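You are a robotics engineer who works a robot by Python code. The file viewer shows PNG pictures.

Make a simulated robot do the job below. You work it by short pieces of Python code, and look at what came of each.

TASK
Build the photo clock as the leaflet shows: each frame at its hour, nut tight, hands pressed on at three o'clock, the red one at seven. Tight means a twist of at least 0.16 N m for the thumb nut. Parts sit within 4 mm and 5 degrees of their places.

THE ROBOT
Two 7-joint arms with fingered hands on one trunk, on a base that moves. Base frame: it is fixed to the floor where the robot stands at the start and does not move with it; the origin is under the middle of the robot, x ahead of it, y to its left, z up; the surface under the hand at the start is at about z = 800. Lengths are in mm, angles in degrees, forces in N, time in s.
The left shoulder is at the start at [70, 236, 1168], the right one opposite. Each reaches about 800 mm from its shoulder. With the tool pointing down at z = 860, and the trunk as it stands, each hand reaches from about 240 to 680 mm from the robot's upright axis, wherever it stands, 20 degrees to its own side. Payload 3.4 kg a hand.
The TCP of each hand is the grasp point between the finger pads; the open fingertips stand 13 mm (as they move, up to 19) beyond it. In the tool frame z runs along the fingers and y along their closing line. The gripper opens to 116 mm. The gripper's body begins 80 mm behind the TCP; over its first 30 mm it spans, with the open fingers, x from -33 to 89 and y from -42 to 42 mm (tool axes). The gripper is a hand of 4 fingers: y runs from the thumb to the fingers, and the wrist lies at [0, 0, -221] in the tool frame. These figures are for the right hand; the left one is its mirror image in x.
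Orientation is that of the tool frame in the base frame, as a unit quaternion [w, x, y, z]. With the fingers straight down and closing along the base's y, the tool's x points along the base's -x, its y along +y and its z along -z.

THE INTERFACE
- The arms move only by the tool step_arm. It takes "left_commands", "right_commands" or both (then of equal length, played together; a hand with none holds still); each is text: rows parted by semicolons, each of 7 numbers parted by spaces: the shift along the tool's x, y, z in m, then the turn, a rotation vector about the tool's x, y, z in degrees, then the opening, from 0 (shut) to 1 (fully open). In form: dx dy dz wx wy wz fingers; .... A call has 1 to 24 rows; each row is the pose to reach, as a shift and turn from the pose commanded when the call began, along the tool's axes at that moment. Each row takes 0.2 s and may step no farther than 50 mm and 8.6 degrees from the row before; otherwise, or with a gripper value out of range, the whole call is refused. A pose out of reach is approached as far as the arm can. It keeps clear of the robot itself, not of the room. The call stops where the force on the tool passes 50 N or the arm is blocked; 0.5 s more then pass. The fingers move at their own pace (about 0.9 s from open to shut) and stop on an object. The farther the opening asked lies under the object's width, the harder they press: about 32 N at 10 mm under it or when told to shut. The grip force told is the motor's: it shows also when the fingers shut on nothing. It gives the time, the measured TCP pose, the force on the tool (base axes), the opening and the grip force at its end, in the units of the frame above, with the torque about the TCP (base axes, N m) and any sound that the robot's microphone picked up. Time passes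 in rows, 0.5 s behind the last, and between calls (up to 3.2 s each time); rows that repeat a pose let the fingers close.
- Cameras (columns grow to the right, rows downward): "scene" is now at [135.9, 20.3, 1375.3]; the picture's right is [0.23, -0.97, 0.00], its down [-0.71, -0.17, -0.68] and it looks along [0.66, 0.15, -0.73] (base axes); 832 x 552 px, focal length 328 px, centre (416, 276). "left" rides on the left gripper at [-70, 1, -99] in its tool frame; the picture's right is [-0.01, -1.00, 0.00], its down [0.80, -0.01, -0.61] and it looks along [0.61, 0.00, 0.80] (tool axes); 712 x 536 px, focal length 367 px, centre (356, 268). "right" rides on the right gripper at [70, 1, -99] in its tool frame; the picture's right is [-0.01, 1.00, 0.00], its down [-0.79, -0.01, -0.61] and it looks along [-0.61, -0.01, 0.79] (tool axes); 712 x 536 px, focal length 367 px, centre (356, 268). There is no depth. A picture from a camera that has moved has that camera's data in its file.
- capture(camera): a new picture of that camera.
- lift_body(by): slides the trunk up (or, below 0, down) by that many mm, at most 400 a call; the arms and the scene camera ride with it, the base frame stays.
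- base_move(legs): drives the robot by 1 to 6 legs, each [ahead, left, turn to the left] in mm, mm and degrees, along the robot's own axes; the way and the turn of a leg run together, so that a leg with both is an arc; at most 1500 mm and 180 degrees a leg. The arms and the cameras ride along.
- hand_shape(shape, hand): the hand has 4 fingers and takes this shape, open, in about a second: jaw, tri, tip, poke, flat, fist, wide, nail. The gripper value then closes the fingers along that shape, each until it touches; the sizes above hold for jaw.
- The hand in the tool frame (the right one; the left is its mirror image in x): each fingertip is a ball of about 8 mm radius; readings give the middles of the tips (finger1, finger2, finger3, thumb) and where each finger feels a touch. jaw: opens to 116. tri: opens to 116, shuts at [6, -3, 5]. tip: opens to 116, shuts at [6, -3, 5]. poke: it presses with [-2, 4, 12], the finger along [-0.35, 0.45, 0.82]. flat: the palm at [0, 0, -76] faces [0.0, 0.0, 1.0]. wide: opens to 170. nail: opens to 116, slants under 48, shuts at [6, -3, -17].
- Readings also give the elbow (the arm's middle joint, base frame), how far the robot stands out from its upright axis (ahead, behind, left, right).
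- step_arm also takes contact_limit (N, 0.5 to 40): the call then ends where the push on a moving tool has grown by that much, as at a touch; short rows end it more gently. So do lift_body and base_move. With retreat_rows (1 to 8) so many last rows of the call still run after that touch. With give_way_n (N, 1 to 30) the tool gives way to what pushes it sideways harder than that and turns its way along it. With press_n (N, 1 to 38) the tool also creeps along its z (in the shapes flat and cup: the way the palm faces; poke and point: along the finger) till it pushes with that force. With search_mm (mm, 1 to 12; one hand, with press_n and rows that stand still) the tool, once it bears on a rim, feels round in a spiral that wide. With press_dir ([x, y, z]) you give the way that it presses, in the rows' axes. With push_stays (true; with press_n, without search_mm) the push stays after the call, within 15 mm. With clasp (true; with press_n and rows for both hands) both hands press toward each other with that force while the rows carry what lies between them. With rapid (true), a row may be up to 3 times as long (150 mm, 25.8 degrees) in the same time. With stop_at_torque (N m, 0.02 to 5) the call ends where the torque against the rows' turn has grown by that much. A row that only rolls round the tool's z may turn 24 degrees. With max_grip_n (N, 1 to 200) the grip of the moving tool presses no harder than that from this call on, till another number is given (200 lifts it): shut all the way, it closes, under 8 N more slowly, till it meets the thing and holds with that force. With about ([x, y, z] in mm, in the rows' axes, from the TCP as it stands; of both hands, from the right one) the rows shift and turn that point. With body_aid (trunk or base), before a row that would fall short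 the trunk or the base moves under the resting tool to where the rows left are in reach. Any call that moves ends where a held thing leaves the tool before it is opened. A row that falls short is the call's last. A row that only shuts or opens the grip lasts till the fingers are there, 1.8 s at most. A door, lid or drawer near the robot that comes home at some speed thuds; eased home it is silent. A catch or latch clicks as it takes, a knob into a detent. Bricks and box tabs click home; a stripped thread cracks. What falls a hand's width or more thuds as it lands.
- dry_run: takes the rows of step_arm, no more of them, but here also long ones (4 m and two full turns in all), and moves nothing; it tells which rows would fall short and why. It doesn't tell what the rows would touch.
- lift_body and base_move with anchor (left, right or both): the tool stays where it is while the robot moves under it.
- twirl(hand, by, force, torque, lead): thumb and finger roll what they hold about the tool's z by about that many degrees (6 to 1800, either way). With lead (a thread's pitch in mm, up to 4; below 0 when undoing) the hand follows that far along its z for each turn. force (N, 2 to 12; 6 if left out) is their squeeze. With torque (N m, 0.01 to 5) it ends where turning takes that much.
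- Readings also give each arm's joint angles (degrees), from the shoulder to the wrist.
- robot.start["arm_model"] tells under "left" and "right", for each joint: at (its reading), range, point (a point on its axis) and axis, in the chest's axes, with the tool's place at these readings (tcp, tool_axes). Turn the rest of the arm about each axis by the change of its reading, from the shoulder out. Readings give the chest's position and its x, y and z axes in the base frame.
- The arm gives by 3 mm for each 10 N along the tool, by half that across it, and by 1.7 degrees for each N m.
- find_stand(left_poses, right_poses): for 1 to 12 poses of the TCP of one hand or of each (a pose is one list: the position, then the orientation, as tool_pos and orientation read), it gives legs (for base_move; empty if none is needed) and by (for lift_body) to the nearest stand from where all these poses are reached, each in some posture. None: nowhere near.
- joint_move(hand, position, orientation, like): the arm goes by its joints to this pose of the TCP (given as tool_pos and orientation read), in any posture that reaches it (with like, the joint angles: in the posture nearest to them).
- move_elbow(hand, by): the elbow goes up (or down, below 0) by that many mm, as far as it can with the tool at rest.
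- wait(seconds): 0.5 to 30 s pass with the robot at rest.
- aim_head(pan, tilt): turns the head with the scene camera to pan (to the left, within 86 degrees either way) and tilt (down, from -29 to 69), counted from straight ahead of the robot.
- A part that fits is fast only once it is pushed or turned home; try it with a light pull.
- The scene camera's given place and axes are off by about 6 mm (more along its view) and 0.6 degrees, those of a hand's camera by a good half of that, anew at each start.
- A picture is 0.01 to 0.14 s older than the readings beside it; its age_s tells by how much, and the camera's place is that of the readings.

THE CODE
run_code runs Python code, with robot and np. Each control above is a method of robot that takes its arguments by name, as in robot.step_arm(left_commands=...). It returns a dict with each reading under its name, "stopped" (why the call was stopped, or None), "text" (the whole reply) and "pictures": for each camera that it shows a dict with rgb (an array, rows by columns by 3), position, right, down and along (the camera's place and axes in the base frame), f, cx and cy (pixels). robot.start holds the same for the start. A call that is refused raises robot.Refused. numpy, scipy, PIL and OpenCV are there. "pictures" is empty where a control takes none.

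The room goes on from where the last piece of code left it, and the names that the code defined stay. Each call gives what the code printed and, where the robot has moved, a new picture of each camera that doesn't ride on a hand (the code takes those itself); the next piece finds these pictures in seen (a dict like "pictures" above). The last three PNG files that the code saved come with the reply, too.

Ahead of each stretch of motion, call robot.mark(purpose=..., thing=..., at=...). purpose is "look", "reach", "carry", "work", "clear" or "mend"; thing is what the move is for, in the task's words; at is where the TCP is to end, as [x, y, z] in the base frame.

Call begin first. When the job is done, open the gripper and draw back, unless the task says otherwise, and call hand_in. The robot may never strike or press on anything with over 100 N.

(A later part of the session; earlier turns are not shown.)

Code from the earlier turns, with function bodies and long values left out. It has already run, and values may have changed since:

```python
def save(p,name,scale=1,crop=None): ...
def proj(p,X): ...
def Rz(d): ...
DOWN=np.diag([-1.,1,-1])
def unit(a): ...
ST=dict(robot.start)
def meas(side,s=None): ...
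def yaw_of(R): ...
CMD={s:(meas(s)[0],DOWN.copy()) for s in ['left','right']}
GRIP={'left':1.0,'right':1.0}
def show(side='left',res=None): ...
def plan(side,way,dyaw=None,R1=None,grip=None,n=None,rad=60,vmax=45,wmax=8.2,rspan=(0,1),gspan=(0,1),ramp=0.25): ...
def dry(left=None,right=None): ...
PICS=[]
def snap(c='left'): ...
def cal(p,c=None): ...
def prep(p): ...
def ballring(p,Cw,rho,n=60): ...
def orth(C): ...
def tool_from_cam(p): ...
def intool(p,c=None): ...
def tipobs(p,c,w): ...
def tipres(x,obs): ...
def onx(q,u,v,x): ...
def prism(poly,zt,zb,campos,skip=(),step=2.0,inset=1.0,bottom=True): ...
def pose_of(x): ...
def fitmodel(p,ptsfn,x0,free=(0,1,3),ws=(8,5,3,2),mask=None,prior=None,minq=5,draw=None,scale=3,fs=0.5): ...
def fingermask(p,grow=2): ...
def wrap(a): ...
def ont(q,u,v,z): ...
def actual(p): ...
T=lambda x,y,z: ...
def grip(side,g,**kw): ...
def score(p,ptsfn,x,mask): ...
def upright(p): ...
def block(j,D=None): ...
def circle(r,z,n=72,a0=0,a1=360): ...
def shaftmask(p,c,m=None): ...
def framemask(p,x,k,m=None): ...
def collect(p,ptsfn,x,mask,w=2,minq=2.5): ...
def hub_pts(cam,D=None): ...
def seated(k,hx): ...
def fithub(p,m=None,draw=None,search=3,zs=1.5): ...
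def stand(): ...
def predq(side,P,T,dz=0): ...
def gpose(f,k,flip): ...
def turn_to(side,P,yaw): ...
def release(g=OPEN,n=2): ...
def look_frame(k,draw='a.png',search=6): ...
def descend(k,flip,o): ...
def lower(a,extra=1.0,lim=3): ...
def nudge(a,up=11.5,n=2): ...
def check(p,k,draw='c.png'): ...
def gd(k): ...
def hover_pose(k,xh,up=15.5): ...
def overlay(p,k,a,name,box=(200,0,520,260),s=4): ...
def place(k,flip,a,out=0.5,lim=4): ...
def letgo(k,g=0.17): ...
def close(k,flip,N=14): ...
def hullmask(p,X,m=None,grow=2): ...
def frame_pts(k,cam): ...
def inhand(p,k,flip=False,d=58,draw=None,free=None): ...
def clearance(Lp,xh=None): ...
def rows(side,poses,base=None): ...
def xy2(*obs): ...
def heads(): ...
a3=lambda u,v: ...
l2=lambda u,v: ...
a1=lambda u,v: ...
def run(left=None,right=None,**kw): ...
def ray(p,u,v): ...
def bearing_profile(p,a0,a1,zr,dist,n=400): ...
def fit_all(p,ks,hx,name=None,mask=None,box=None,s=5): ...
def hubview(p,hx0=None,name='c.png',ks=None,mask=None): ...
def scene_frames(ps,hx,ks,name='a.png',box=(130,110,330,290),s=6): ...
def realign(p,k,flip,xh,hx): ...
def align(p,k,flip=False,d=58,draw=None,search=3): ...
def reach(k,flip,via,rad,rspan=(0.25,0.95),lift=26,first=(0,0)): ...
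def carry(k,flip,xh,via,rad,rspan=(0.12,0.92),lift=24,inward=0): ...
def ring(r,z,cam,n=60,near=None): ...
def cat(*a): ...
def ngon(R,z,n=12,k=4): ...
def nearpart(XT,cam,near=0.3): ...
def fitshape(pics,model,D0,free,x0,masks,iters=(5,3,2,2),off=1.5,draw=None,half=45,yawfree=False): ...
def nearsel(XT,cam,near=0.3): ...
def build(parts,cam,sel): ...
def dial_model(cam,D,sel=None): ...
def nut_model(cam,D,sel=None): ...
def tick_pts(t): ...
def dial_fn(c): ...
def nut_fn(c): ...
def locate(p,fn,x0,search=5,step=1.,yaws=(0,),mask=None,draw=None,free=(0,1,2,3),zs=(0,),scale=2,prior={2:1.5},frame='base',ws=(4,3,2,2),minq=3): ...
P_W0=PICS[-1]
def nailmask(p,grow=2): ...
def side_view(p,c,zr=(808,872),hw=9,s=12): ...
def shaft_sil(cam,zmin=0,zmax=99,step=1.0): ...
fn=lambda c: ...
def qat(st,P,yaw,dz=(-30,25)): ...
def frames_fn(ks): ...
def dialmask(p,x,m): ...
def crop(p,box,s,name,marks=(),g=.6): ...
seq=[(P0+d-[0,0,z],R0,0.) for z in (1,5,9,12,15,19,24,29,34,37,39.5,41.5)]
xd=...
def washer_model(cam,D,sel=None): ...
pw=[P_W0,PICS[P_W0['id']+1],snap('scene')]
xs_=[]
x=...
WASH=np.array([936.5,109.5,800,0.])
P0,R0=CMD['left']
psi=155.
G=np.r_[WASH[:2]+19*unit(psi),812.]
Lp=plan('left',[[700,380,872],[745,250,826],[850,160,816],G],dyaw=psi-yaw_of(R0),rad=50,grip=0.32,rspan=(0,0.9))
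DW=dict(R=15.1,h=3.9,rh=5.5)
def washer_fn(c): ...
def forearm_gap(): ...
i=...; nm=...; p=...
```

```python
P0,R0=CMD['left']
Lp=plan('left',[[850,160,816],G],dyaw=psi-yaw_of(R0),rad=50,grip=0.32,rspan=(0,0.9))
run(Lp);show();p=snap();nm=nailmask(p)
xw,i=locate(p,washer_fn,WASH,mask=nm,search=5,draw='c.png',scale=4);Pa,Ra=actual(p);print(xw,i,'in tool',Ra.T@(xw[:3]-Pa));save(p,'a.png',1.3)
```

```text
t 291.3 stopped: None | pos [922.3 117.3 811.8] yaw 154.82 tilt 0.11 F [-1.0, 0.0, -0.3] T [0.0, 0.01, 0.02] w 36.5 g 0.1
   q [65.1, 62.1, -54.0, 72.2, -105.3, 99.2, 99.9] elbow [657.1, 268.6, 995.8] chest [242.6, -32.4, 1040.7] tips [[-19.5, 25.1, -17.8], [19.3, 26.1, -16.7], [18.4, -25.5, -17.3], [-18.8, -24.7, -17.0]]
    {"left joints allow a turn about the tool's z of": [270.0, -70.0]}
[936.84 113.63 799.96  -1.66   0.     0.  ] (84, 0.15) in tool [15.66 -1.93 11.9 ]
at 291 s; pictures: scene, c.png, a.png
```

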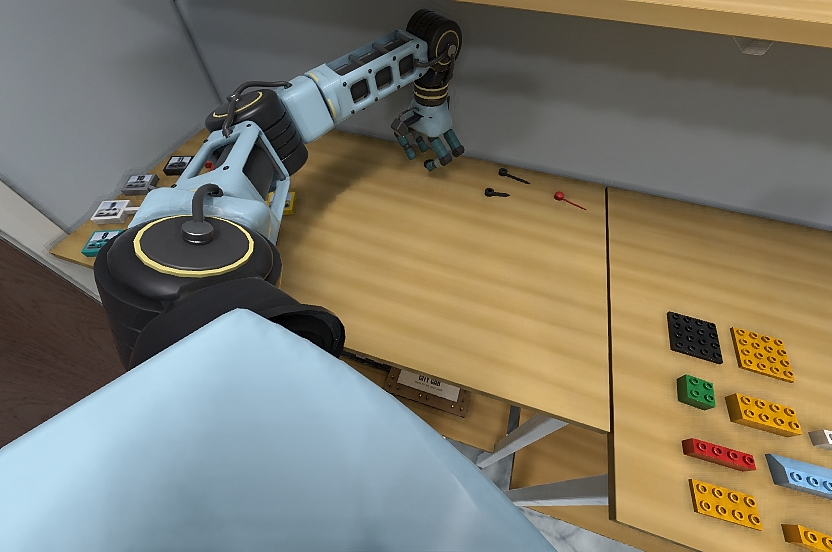

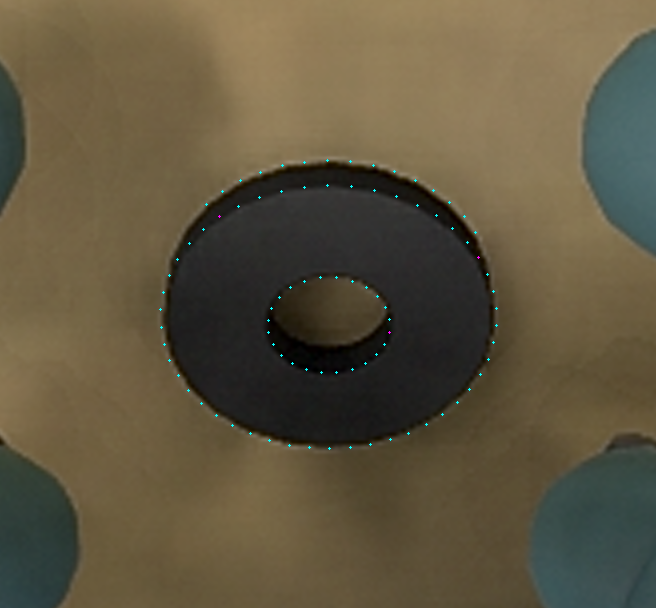

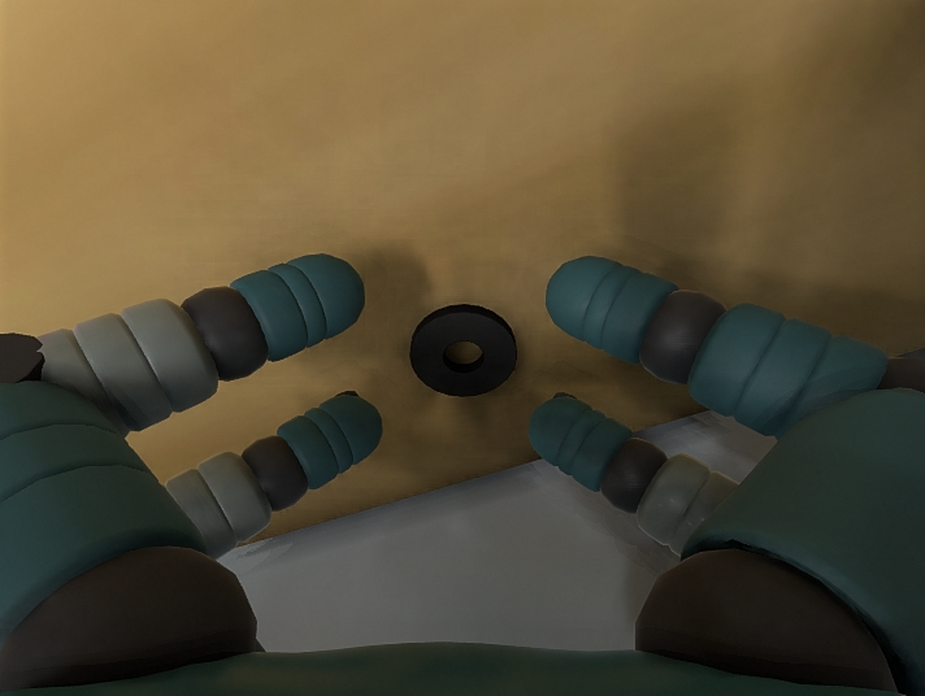

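```python
def nail_down(x,px=19.,lim=2.5,reachz=9.4):
    Pa,Ra=actual(PICS[-1]);P0,R0=CMD['left'];g=GRIP['left'];tips=np.array(ST['left_fingertips'])
    e=Ra.T@(x[:3]-Pa);d=Ra@np.array([e[0]-px,e[1],0]);d[2]=0;h=Pa[2]-x[2]-(tips[:,2].mean()+reachz)
    zs=[z for z in (h-14,h-9) if z>2]+[h-5,h-2.5,h-.8,h+.7,h+2.2]
    seq=[(P0+d-[0,0,z],R0,g) for z in zs];res=run(seq,contact_limit=lim)
    if res['stopped']: CMD['left']=(np.r_[(P0+d)[:2],meas('left')[0][2]],R0)
    return res
def nail_shut(N=5,press=3,n=4):
    P0,R0=CMD['left'];res=run([(P0,R0,0.0)]*n,max_grip_n=N,press_n=press);CMD['left']=(np.r_[P0[:2],CMD['left'][0][2]],R0);return res
nail_down(xw);show()
p=snap();x,i=locate(p,washer_fn,[-19,0,7.5,0],mask=nailmask(p),search=2,zs=(-2,0,2),frame='tool',prior={},free=(0,1,2));print(x,i)
if abs(x[0]+19)<2 and abs(x[1])<2.5:
    nail_shut(5);show()
    p=snap();xwh,i=locate(p,washer_fn,x[:4],mask=nailmask(p),search=3,zs=(-2,0,2),frame='tool',prior={4:3,5:3},free=(0,1,2,4,5),draw='c.png',scale=4);print(xwh,i)
```

```text
STOPPED stopped in row 7 (left hand): the force on the tool changed by as much as was asked; the commanded pose now lies on the row's line, as far along as the tool got
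t 293.4 stopped: stopped in row 7 (left hand): the force on the tool changed by as much as was asked; the commanded pose now lies on the row's line, as far along as the tool got | pos [919.  120.8 792.2] yaw 154.82 tilt 0.11 F [-0.2, 0.4, 0.5] T [-0.02, 0.01, 0.0] w 36.5 g 0.1
   q [62.4, 63.2, -54.3, 73.3, -104.9, 96.5, 100.2] elbow [653.1, 273.3, 989.2] chest [242.5, -32.4, 1040.6] tips [[-18.8, 26.0, -16.3], [18.7, 25.5, -15.6], [18.4, -25.5, -17.3], [-18.8, -24.7, -17.0]]
    {'left_touch': [[-18.6, 24.6, -7.1], [19.2, 25.0, -7.5], None, None], "left joints allow a turn about the tool's z of": [270.0, -70.0], 'stopped in row 7 (left hand)': "the force on the tool changed by as much as was asked; the commanded pose now lies on the row's line, as far along as the tool got"}
[-20.7   -0.63   6.38   0.     0.     0.  ] (85, 0.25)
t 295.7 stopped: None | pos [919.5 120.6 791.9] yaw 154.82 tilt 0.16 F [0.4, 1.0, 4.2] T [-0.01, -0.07, 0.02] w 3.7 g 5.0
   q [62.4, 63.0, -54.3, 73.1, -105.0, 96.3, 100.1] elbow [653.1, 271.7, 985.3] chest [243.0, -32.5, 1040.3] tips [[-19.0, 6.3, -17.8], [18.5, 17.1, -17.8], [18.5, -15.5, -17.8], [-18.8, -4.8, -17.7]]
    {'left_mean force': [0.31, 0.28, 2.17], 'left_touch': [None, [21.6, 14.4, -10.2], [16.4, -14.0, -10.5], None], 'right_mean force': [-0.1, -0.14, -0.03], "left joints allow a turn about the tool's z of": [270.0, -70.0]}
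[-19.67   0.21   7.05   0.    -0.67  -0.03] (64, 0.25)
at 296 s; pictures: scene, c.png
```

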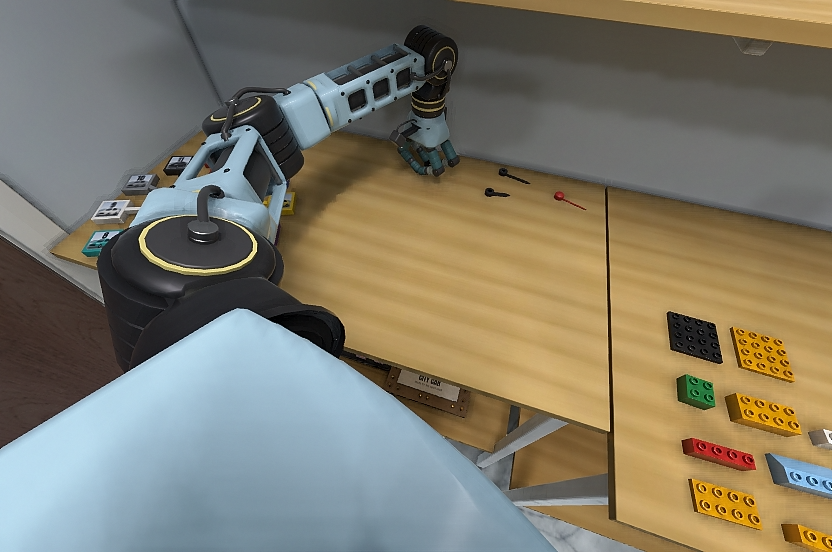

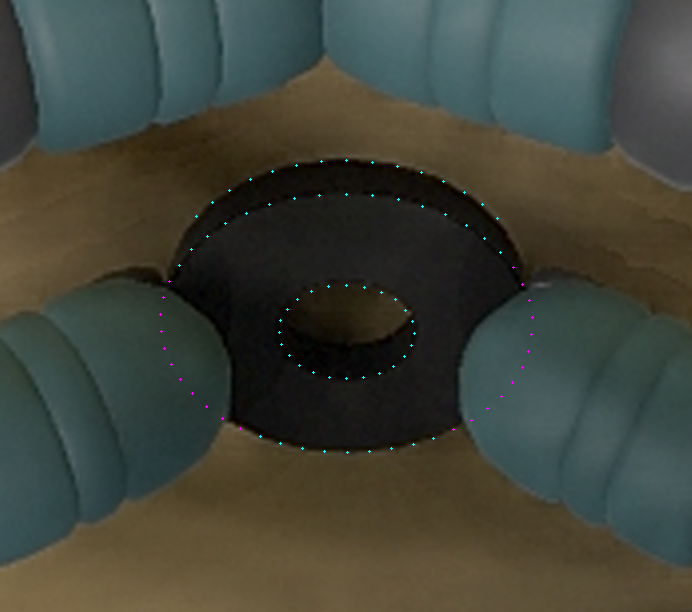

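```python
P0,R0=CMD['left']
robot.mark(purpose="carry",thing="washer",at=[647.,486.,817.])
run([(P0+[0,0,z],R0,0.) for z in (4,11,19)]);show()
p=snap();xwh,i=locate(p,washer_fn,xwh,mask=nailmask(p),search=2,zs=(-3,-2,-1,0,1),frame='tool',prior={4:5,5:5},free=(0,1,2,4,5),draw='c.png',scale=4);print(xwh,i)
```

```text
t 296.9 stopped: None | pos [920.1 119.4 810.1] yaw 154.82 tilt 0.11 F [-0.3, 0.1, 0.4] T [0.01, -0.01, 0.01] w 3.5 g 4.7
   q [64.3, 63.0, -53.8, 73.2, -104.9, 98.8, 100.1] elbow [656.6, 269.7, 992.1] chest [242.7, -33.2, 1040.1] tips [[-19.0, 6.3, -17.8], [18.5, 17.1, -17.8], [18.5, -15.5, -17.8], [-18.8, -4.8, -17.7]]
    {'left_touch': [None, [22.7, 14.8, -9.5], [15.8, -13.8, -9.9], None], "left joints allow a turn about the tool's z of": [270.0, -70.0]}
[-21.03   0.37   5.3    0.     1.81  -0.32] (64, 0.2)
at 297 s; pictures: scene, c.png
```

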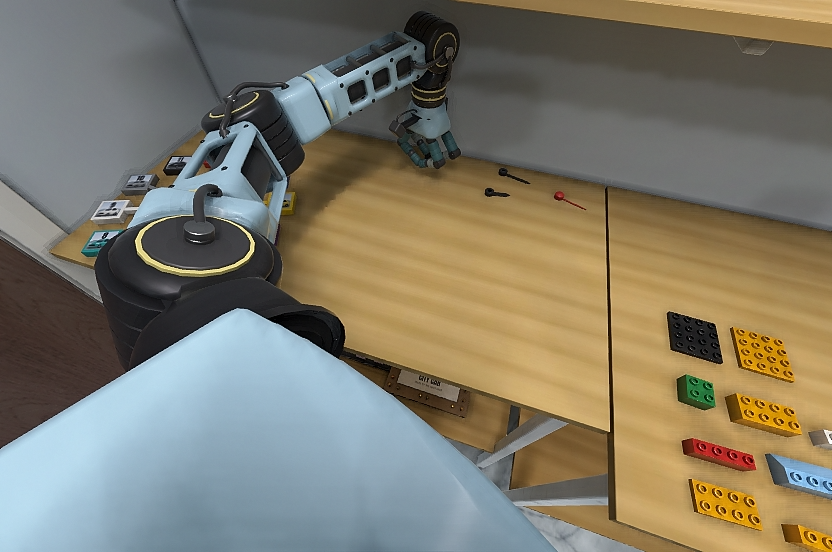

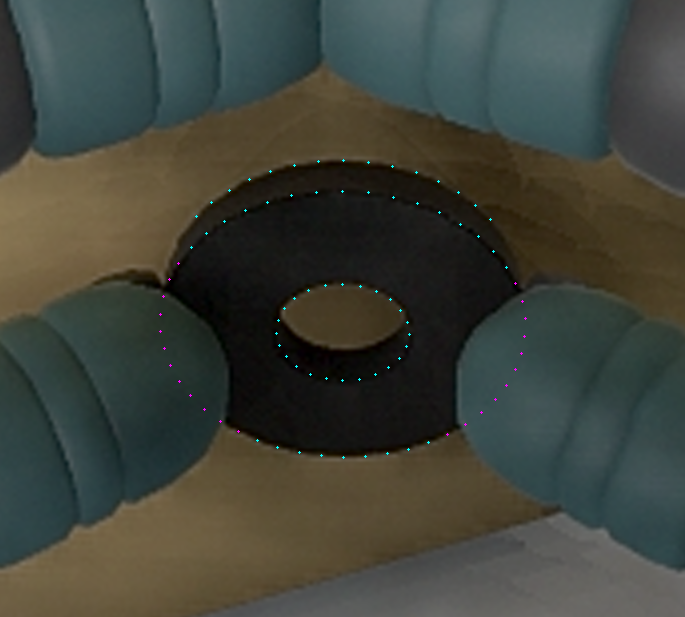

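```python
HUBX=np.array([664.0,478.4,800,23.0]);DIALX=np.array([664.0,478.4,812.3,-7.1])
xwh=np.array([-20.4,0.3,6.1,0,0,0])
P0,R0=CMD['left'];Pa,Ra=actual(PICS[-1]);psi=yaw_of(Ra)
G=np.r_[HUBX[:2]-(Rz(psi)@np.r_[xwh[:2],0])[:2],866.5]+(P0-Pa)*[1,1,0]*0.5
Lp=plan('left',[[775,225,820],[705,350,868],G],rad=50,vmax=40)
t=dry(Lp+[(G-[0,0,z],Lp[-1][1],0.) for z in (25,50)]);print(len(Lp),G,t.split('\n')[0],clearance(Lp)[0])
def heldmask(p,x,r,h,m):
    t,R=pose_of(x);return hullmask(upright(p),np.vstack([circle(r,0,24)[0],circle(r,h,24)[0]])@R.T+t,m)
def dial_shaft_fn(c):
    X,T=shaft_sil(c+[0,0,12.3],zmin=26);return cat(dial_fn(c),(X-[0,0,12.3],T))
def see_dial(p,m,draw='b.png',search=4):
    x,i=locate(p,dial_fn,DIALX,mask=shaftmask(cal(p),HUBX[:3],m),draw=draw,search=search,free=(0,1,2,3),prior={2:1.5});print('dial',x[:4],i);return x
if t.startswith('every'):
    run(Lp);show();p=snap();nm=nailmask(p)
    x,i=locate(p,washer_fn,xwh,mask=nm,search=1,frame='tool',prior={2:0.5,4:3,5:3},free=(0,1,2,4,5));print('held',x,i);xwh=x
    xd=see_dial(p,heldmask(p,xwh,15.5,4,nm));Pa,Ra=actual(p);print('washer',Pa+Ra@DOWN@xwh[:3])
```

```text
15 [644.23 487.15 866.5 ] every row is in reach shaft 0 shelf 20 ymax 561
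t 301.2 stopped: None | pos [646.8 485.8 867.7] yaw 154.82 tilt 0.11 F [-0.7, -0.3, 0.2] T [-0.01, -0.04, 0.02] w 2.9 g 4.8
   q [63.6, 142.8, -80.6, 99.4, -70.5, 79.8, 51.4] elbow [358.2, 392.3, 1134.5] chest [241.5, -30.9, 1039.5] tips [[-19.0, 6.3, -17.8], [18.5, 17.1, -17.8], [18.5, -15.5, -17.8], [-18.8, -4.8, -17.7]]
    {'left_touch': [None, [18.8, 13.7, -10.2], [19.3, -13.8, -10.2], None], "left joints allow a turn about the tool's z of": [220.0, -130.0]}
held [-21.14   0.36   6.05   0.     2.11   0.86] (61, 0.25)
dial [663.75 479.42 814.09  -7.05] (142, 0.34)
washer [664.79 478.12 873.7 ]
at 301 s; pictures: scene, b.png
```

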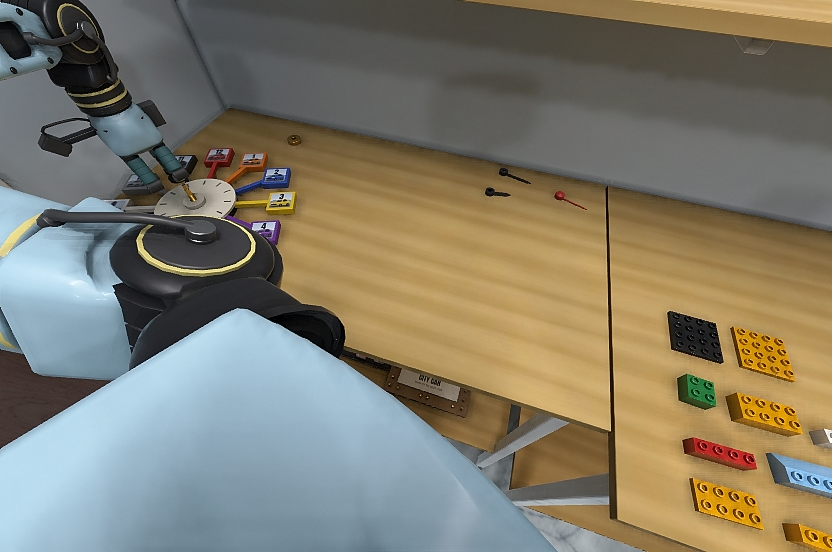

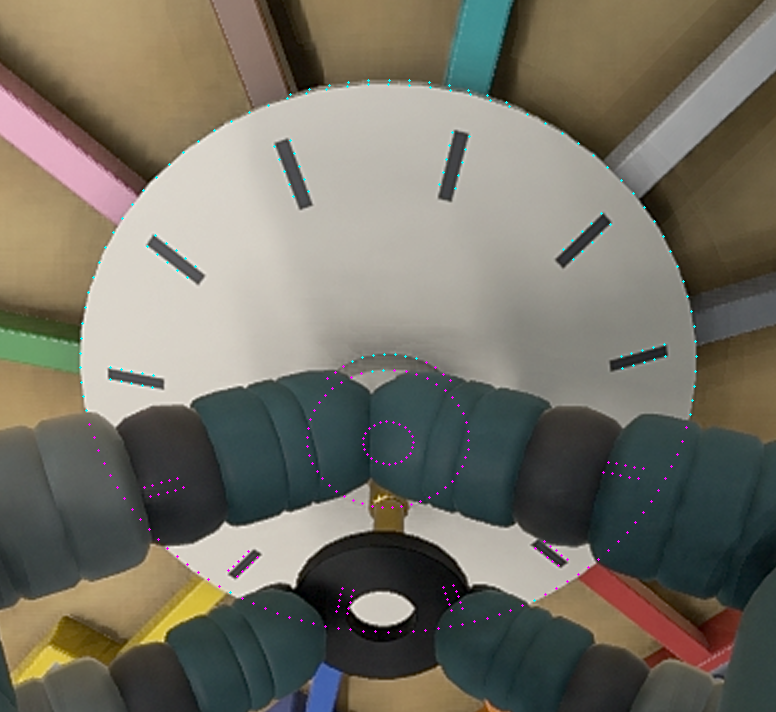

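```python
P0,R0=CMD['left'];W=Pa+Ra@DOWN@xwh[:3];d=np.r_[xd[:2]-W[:2],0];zb=W[2]-(xd[2]-812.3)
res=run([(P0+d-[0,0,z],R0,0.) for z in (2,6,10,zb-858.8-1,zb-858.8)][:3]+[(P0+d-[0,0,zb-860],R0,0.)],contact_limit=2);show()
p=snap();nm=nailmask(p)
x,i=locate(p,washer_fn,xwh,mask=nm,search=0,frame='tool',prior={2:0.3,4:3,5:3},free=(0,1,2,4,5));print('held',x,i);xwh=x
xd=see_dial(p,heldmask(p,xwh,15.5,4,nm),draw=None,search=2);Pa,Ra=actual(p);W=Pa+Ra@DOWN@xwh[:3];print('washer',W)
q=upright(p);t,R=pose_of(xwh);ztop=865.5-(W[2]-(xd[2]-812.3));print('pin top above the underside',ztop)
crop(p,(310,260,395,345),11,'a.png',[(proj(q,circle(5.5,3.9,24)[0]@R.T+t),(0,255,255)),(proj(q,circle(1.5,ztop-.5,12)[0]+t),(255,0,255))])
```

```text
t 302.4 stopped: None | pos [643.5 487.2 856.9] yaw 154.82 tilt 0.11 F [-0.1, -0.6, 0.3] T [0.02, -0.03, 0.01] w 2.9 g 4.6
   q [65.4, 142.5, -82.7, 99.9, -72.2, 78.9, 51.6] elbow [356.6, 393.5, 1130.0] chest [242.7, -31.1, 1040.8] tips [[-19.0, 6.3, -17.8], [18.5, 17.1, -17.8], [18.5, -15.5, -17.8], [-18.8, -4.8, -17.7]]
    {'left_touch': [None, [18.2, 13.8, -9.8], [18.4, -13.7, -10.2], None], "left joints allow a turn about the tool's z of": [220.0, -140.0]}
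held [-21.15   0.32   6.04   0.     2.16   0.8 ] (61, 0.24)
dial [663.24 477.94 813.43  -7.15] (129, 0.42)
washer [662.52 477.62 862.07]
pin top above the underside 4.557573721397716
at 302 s; pictures: scene, a.png
```

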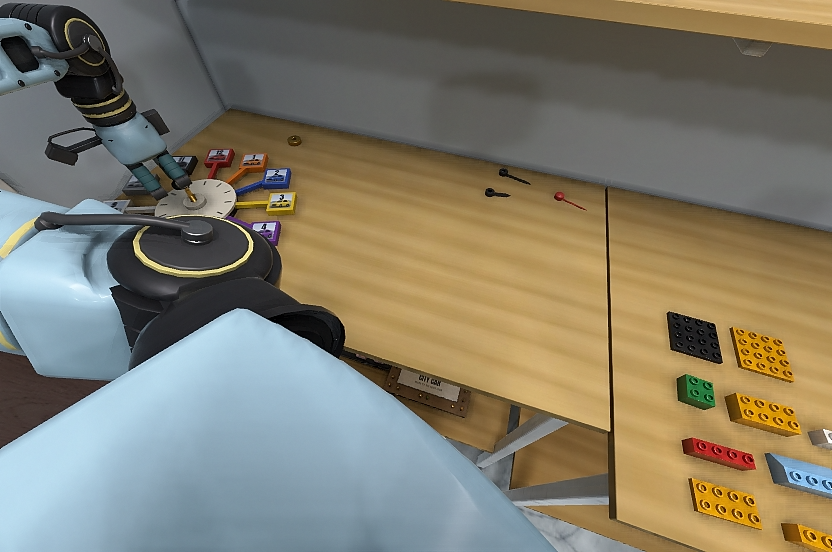

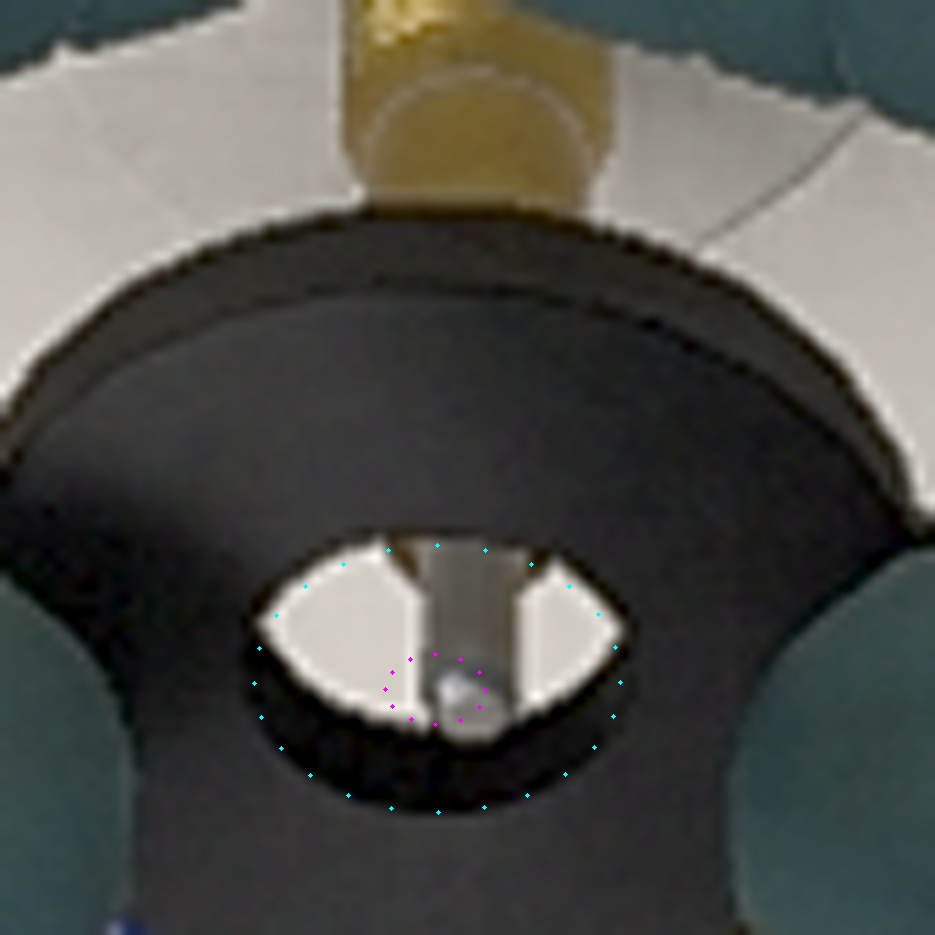

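```python
P0,R0=CMD['left'];d=R0@np.array([0.55,-0.85,0]);d[2]=0
seq=[(P0+d-[0,0,z],R0,0.) for z in (2,7,12,16,19.5,22.5,26,30,33.5,35.5,37,38.5)]
res=run(seq,contact_limit=2);show()
if res['stopped']: CMD['left']=(np.r_[seq[-1][0][:2],meas('left')[0][2]],R0)
p=snap();nm=nailmask(p)
x,i=locate(p,washer_fn,xwh,mask=hullmask(upright(p),np.vstack([circle(5.5,10,12)[0],circle(4,50,12)[0]])+np.r_[xwh[:2],0],nm),search=1,frame='tool',prior={2:0.5,4:3,5:3},free=(0,1,2,4,5));print('held',x,i)
xd=see_dial(p,heldmask(p,x,15.5,4,nm),draw=None,search=2);Pa,Ra=actual(p);W=Pa+Ra@DOWN@x[:3];print('washer',W,'above boss',W[2]-xd[2]-12.1);save(p,'a.png',1.5)
```

```text
STOPPED stopped in row 12 (left hand): the force on the tool changed by as much as was asked; the commanded pose now lies on the row's line, as far along as the tool got
t 305.4 stopped: stopped in row 12 (left hand): the force on the tool changed by as much as was asked; the commanded pose now lies on the row's line, as far along as the tool got | pos [645.3 487.7 819.6] yaw 154.82 tilt 0.11 F [0.2, 0.0, 0.8] T [-0.01, -0.03, 0.02] w 3.5 g 5.5
   q [66.1, 140.4, -88.4, 100.0, -73.8, 73.4, 52.1] elbow [366.1, 396.0, 1120.7] chest [242.6, -31.2, 1040.8] tips [[-19.0, 6.3, -17.8], [18.5, 17.1, -17.8], [18.5, -15.5, -17.8], [-18.8, -4.8, -17.7]]
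    {'left_touch': [None, [18.4, 15.0, -10.3], [18.8, -14.3, -10.3], None], "left joints allow a turn about the tool's z of": [220.0, -200.0], 'stopped in row 12 (left hand)': "the force on the tool changed by as much as was asked; the commanded pose now lies on the row's line, as far along as the tool got"}
held [-21.16   0.23   6.01   0.    -0.21   0.41] (33, 0.13)
dial [663.43 479.25 814.47  -7.03] (138, 0.54)
washer [665.25 478.65 826.26] above boss -0.30487885993156816
at 305 s; pictures: scene, a.png
```

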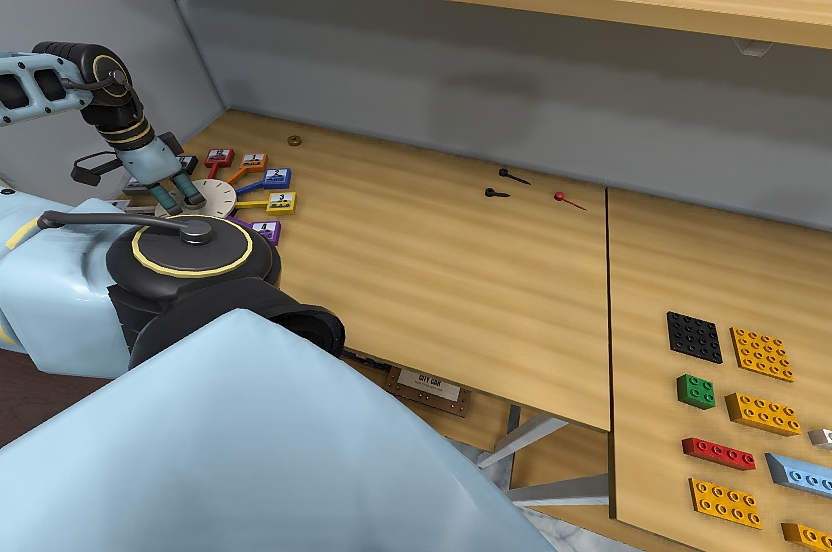

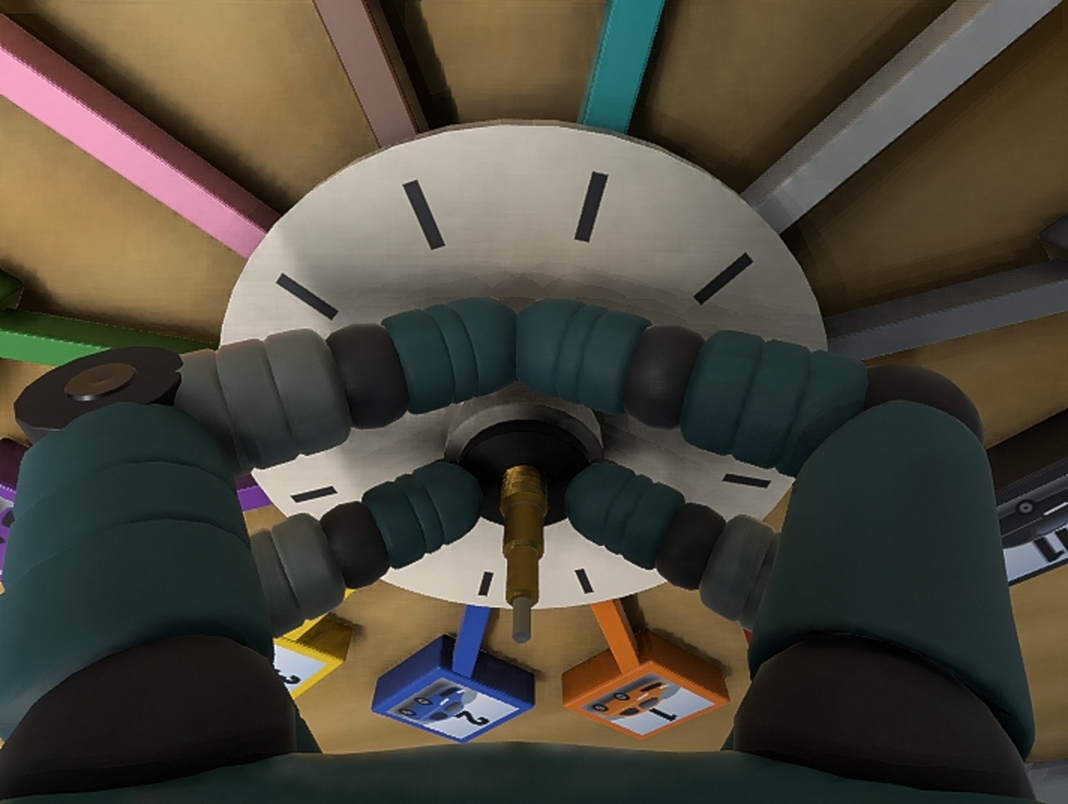

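```python
P0,R0=CMD['left'];psi=yaw_of(R0)
robot.mark(purpose="clear",thing="washer",at=[P0[0],P0[1],866.])
run([(P0+[0,0,0.5],R0,0.30),(P0+[0,0,1.5],R0,0.32)]);print(ST['left_fingertips'])
P0,R0=CMD['left'];NUT=np.array([914.5,426.6,800,-6.3])
psi2=NUT[3]+15+150   # nails square on two flats
G=np.r_[NUT[:2]+19*unit(psi2),815.]
Lp=plan('left',[[P0[0],P0[1],868],[705,465,866],[765,450,830],G],dyaw=psi2-psi,rad=22,vmax=40)
t=dry(Lp);print(len(Lp),G,psi2,t.split('\n')[0],clearance(Lp)[0])
for P,R,g in Lp: print(P.round(),end='; ')
if t.startswith('every') and ST['left_gripper_width']>33:
    robot.mark(purpose="reach",thing="thumb nut",at=[G[0],G[1],792.])
    run(Lp);show();p=snap();nm=nailmask(p)
    xn_,i=locate(p,nut_fn,NUT,mask=nm,search=5,draw='c.png',scale=4,yaws=(-4,0,4));Pa,Ra=actual(p);print(xn_,i,'in tool',Ra.T@(xn_[:3]-Pa))
```

```text
[[-19.0, 25.2, -16.5], [19.3, 25.3, -16.5], [19.1, -25.3, -17.7], [-18.9, -25.1, -17.1]]
10 [896.8 433.5 815. ] 158.7 every row is in reach shaft -0 shelf 19 ymax 563
[644. 489. 835.]; [650. 487. 863.]; [683. 473. 867.]; [717. 462. 858.]; [748. 454. 840.]; [782. 448. 828.]; [818. 443. 824.]; [854. 439. 820.]; [884. 435. 817.]; [897. 434. 815.]; t 309.2 stopped: None | pos [896.8 432.6 813.8] yaw 158.55 tilt 0.34 F [0.4, -0.4, 1.2] T [0.0, 0.02, -0.03] w 35.8 g 0.0
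   q [59.7, 81.5, -50.1, 40.7, -100.3, 93.3, 55.8] elbow [606.7, 338.0, 1026.7] chest [242.2, -31.1, 1040.8] tips [[-19.0, 25.2, -16.5], [19.3, 25.3, -16.5], [19.1, -25.3, -17.7], [-18.3, -26.0, -17.4]]
    {"left joints allow a turn about the tool's z of": [220.0, -110.0]}
[914.29 427.55 799.87  -6.26   0.     0.  ] (84, 0.16) in tool [17.99 -0.81 13.33]
at 309 s; pictures: scene, c.png
```

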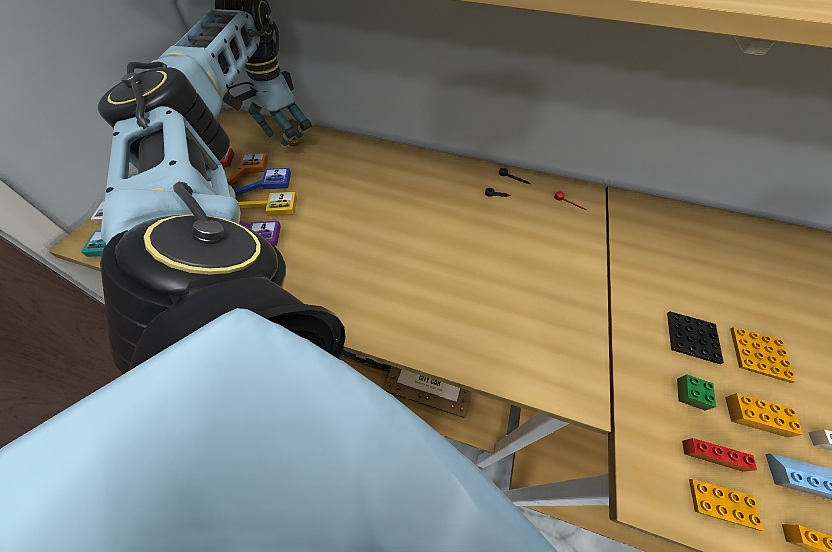

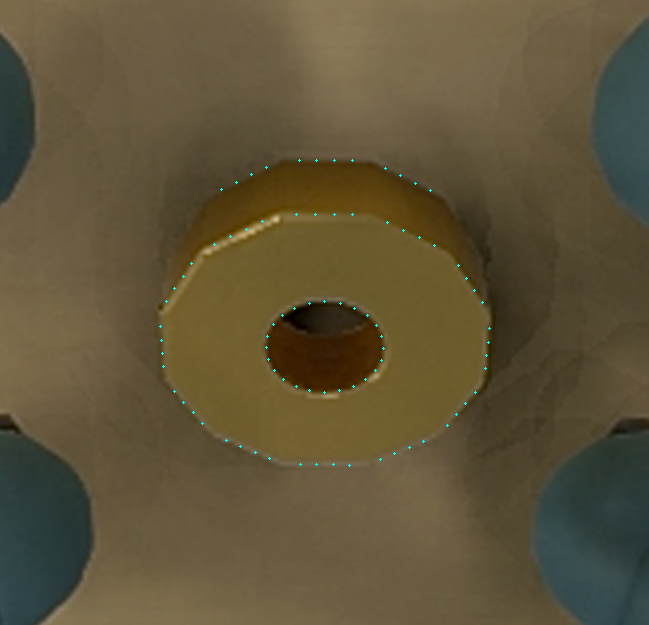

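```python
nail_down(xn_,px=18.5);show()
p=snap();y0=wrap(xn_[3]-yaw_of(Ra));x,i=locate(p,nut_fn,[-19,0,7.0,y0],mask=nailmask(p),search=2,zs=(-1,0,1),frame='tool',prior={},free=(0,1,2,3));print(x,i)
if abs(x[0]+19)<2 and abs(x[1])<2.5:
    nail_shut(6);show()
    p=snap();xnh,i=locate(p,nut_fn,x[:4],mask=nailmask(p),search=2,zs=(-1,0,1),frame='tool',prior={4:3,5:3},free=(0,1,2,3,4,5),draw='c.png',scale=4);print(xnh,i)
```

```text
STOPPED stopped in row 7 (left hand): the force on the tool changed by as much as was asked; the commanded pose now lies on the row's line, as far along as the tool got
t 311.5 stopped: stopped in row 7 (left hand): the force on the tool changed by as much as was asked; the commanded pose now lies on the row's line, as far along as the tool got | pos [897.9 431.8 794.4] yaw 158.44 tilt 0.26 F [0.3, 0.2, 1.2] T [-0.03, -0.01, 0.01] w 36.2 g 0.1
   q [56.6, 80.9, -50.9, 39.8, -98.0, 90.0, 55.6] elbow [607.0, 337.4, 1019.2] chest [242.1, -31.2, 1040.8] tips [[-19.0, 25.2, -16.5], [19.4, 26.0, -17.3], [18.7, -25.7, -15.9], [-18.6, -24.7, -16.9]]
    {'left_touch': [None, [21.3, 25.3, -7.5], [21.3, -24.9, -6.9], None], "left joints allow a turn about the tool's z of": [220.0, -110.0], 'stopped in row 7 (left hand)': "the force on the tool changed by as much as was asked; the commanded pose now lies on the row's line, as far along as the tool got"}
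[ -15.97   -0.04    7.88 -165.51    0.      0.  ] (84, 0.23)
at 312 s; pictures: scene
```

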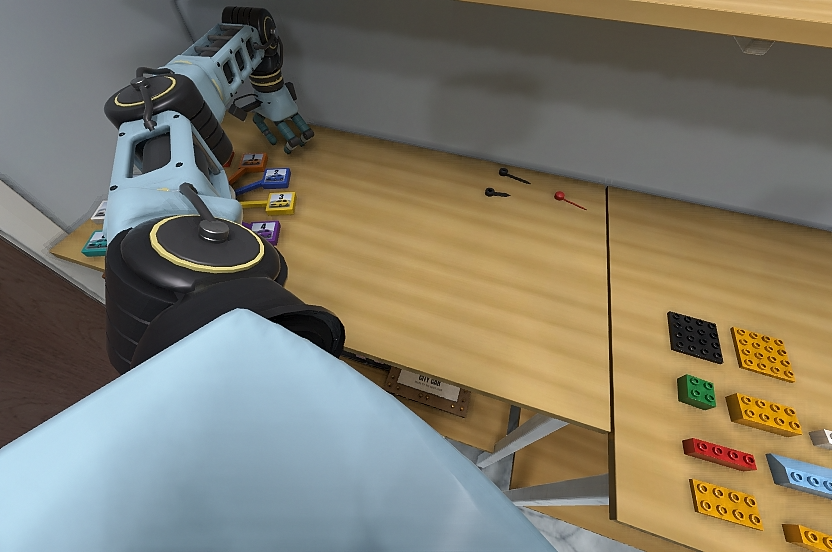

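```python
P0,R0=CMD['left'];d=R0@np.array([-2.4,0,0]);d[2]=0
run([(P0+d+[0,0,0.6],R0,0.32),(P0+d,R0,0.32)])
p=snap();x,i=locate(p,nut_fn,[-19,0,7.3,y0],mask=nailmask(p),search=2,zs=(-1,0,1),frame='tool',prior={2:.5},free=(0,1,2,3));print(x,i)
if abs(x[0]+19)<2 and abs(x[1])<2.5:
    nail_shut(6);show()
    p=snap();xnh,i=locate(p,nut_fn,x[:4],mask=nailmask(p),search=2,zs=(-1,0,1),frame='tool',prior={2:1,4:3,5:3},free=(0,1,2,3,4,5),draw='c.png',scale=4);print(xnh,i)
```

```text
[ -18.66   -0.04    7.62 -164.46    0.      0.  ] (84, 0.23)
t 318.1 stopped: None | pos [896.2 434.1 791.1] yaw 158.44 tilt 0.36 F [-0.7, 0.4, -0.6] T [0.03, 0.02, -0.03] w 6.9 g 5.6
   q [55.4, 81.8, -51.1, 41.0, -96.7, 89.6, 55.9] elbow [605.4, 341.3, 1018.5] chest [242.3, -31.0, 1040.8] tips [[-18.7, 7.3, -18.7], [19.2, 20.3, -17.5], [19.2, -20.1, -18.1], [-19.2, -6.1, -18.4]]
    {'left_mean force': [0.16, -0.02, -0.2], 'left_touch': [None, [18.5, 13.9, -17.5], [18.8, -14.8, -16.7], None], 'right_mean force': [-0.09, 0.16, -0.3], "left joints allow a turn about the tool's z of": [220.0, -110.0]}
[ -19.1     0.03    8.94 -167.06   -0.65   -0.18] (66, 0.09)
at 318 s; pictures: scene, c.png
```

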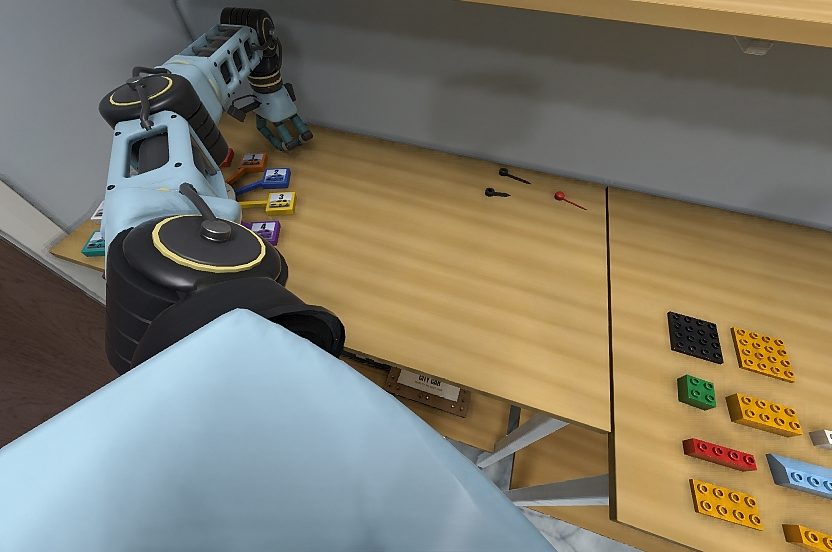

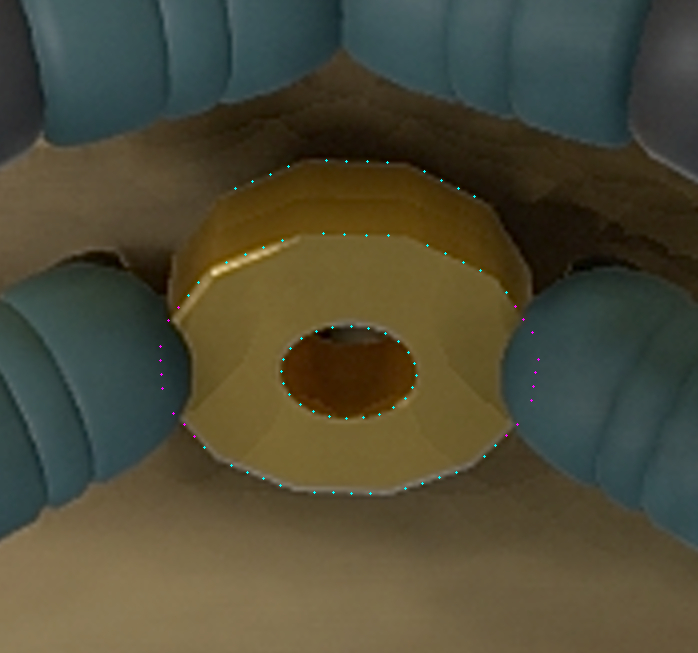

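```python
P0,R0=CMD['left']
robot.mark(purpose="carry",thing="thumb nut",at=[646.,485.,830.])
run([(P0+[0,0,z],R0,0.) for z in (4,11,19,25)]);show()
p=snap();xnh,i=locate(p,nut_fn,xnh,mask=nailmask(p),search=2,zs=(-3,-2,-1,0,1),frame='tool',prior={4:5,5:5},free=(0,1,2,3,4,5),draw='c.png',scale=4);print(xnh,i)
```

```text
t 320.2 stopped: None | pos [895.8 434.2 816.6] yaw 158.44 tilt 0.36 F [0.2, 0.5, -0.7] T [-0.01, 0.0, 0.02] w 6.9 g 6.4
   q [59.1, 82.6, -49.7, 41.9, -99.9, 93.6, 56.1] elbow [603.4, 341.2, 1028.4] chest [242.3, -31.0, 1040.8] tips [[-18.7, 7.3, -18.7], [19.2, 20.3, -17.5], [19.2, -20.1, -18.1], [-19.2, -6.1, -18.4]]
    {'left_touch': [None, [18.3, 13.9, -17.5], [19.3, -14.4, -16.0], None], "left joints allow a turn about the tool's z of": [220.0, -110.0]}
[ -20.09    0.25    7.67 -168.25    1.99   -1.45] (68, 0.28)
at 320 s; pictures: scene, c.png
```

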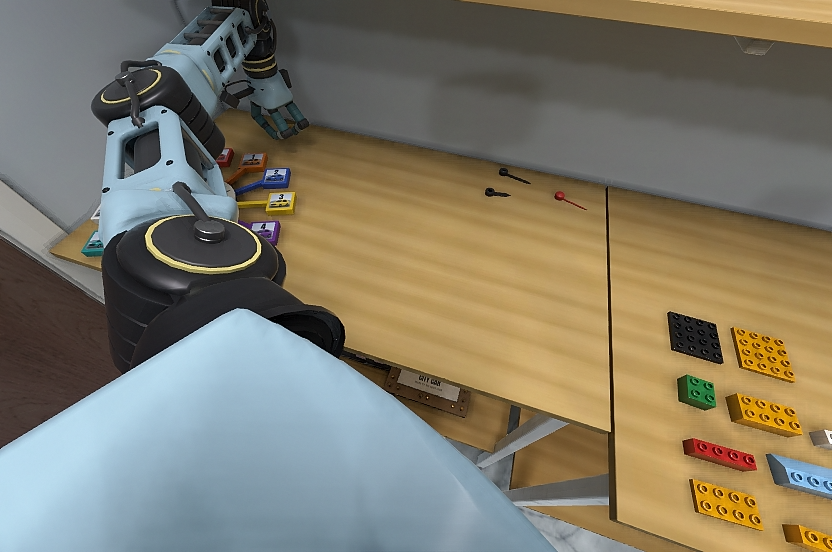

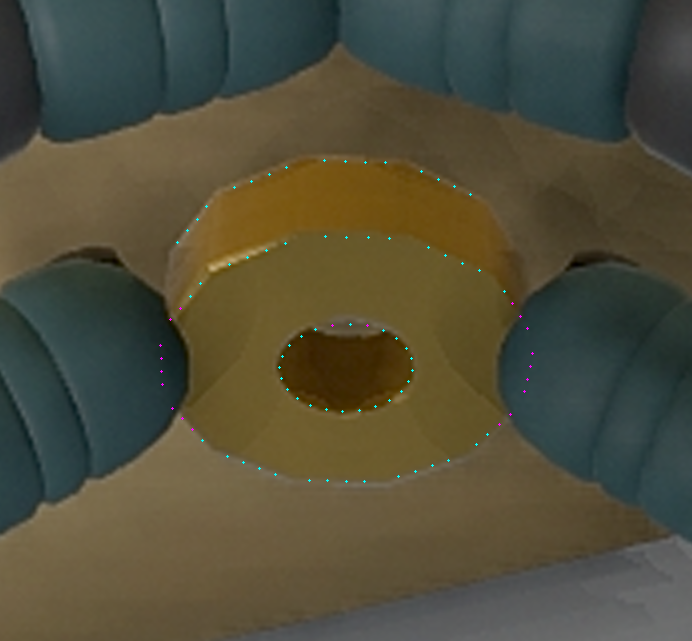

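```python
xnh=np.array([-19.7,0.2,8.1,-168.,0,0])
P0,R0=CMD['left'];Pa,Ra=actual(PICS[-1]);psi=255.
G=np.r_[HUBX[:2]-(Rz(psi)@np.r_[xnh[:2],0])[:2],864.5]
Lp=plan('left',[[770,445,828],[715,452,866],G],dyaw=psi-yaw_of(R0),rad=25,vmax=40,rspan=(0.05,1))
t=dry(Lp+[(G-[0,0,z],Lp[-1][1],0.) for z in (20,40)]);print(len(Lp),G,t.split('\n')[0],clearance(Lp)[0],predq('left',G,Rz(psi)@DOWN,60))
for P,R,g in Lp: print(P.round(),round(yaw_of(R)),end='; ')
if t.startswith('every'):
    run(Lp);show();p=snap();nm=nailmask(p)
    x,i=locate(p,nut_fn,xnh,mask=nm,search=1,frame='tool',prior={2:0.5,4:3,5:3},free=(0,1,2,3,4,5));print('held',x,i);xnh=x
    xd=see_dial(p,heldmask(p,xnh,15.5,8.5,nm));Pa,Ra=actual(p);print('nut',Pa+Ra@DOWN@xnh[:3])
```

```text
14 [658.71 459.42 864.5 ] every row is in reach shaft 2 shelf 16 ymax 525 (array([ 73, 139, -80, 103, -78,  86, 159]), array([ 358,  401, 1102]))
[888. 436. 817.] 159; [874. 437. 818.] 165; [855. 438. 820.] 173; [834. 440. 822.] -179; [813. 442. 824.] -171; [793. 443. 826.] -164; [772. 445. 831.] -156; [753. 447. 840.] -148; [736. 449. 851.] -140; [718. 452. 861.] -132; [697. 454. 865.] -124; [678. 457. 865.] -116; [665. 459. 865.] -109; [659. 459. 864.] -105; t 326.2 stopped: None | pos [660.3 457.3 867.1] yaw -104.95 tilt 0.26 F [-0.8, -0.2, -2.5] T [-0.03, 0.05, 0.01] w 6.9 g 6.0
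   q [49.8, 143.8, -77.9, 103.8, -61.4, 70.6, 153.4] elbow [377.0, 372.7, 1177.9] chest [242.2, -31.5, 1041.4] tips [[-18.7, 7.3, -18.7], [19.2, 20.3, -17.5], [18.6, -19.7, -17.7], [-19.2, -6.1, -18.4]]
    {'left_touch': [None, [17.4, 14.1, -17.4], [19.7, -13.1, -17.2], None], "left joints allow a turn about the tool's z of": [330.0, -20.0]}
held [ -20.18    0.03    7.99 -166.07   -0.05   -0.27] (62, 0.2)
dial [663.07 478.85 813.67  -7.18] (137, 0.38)
nut [664.8  477.24 875.29]
at 326 s; pictures: scene, b.png
```

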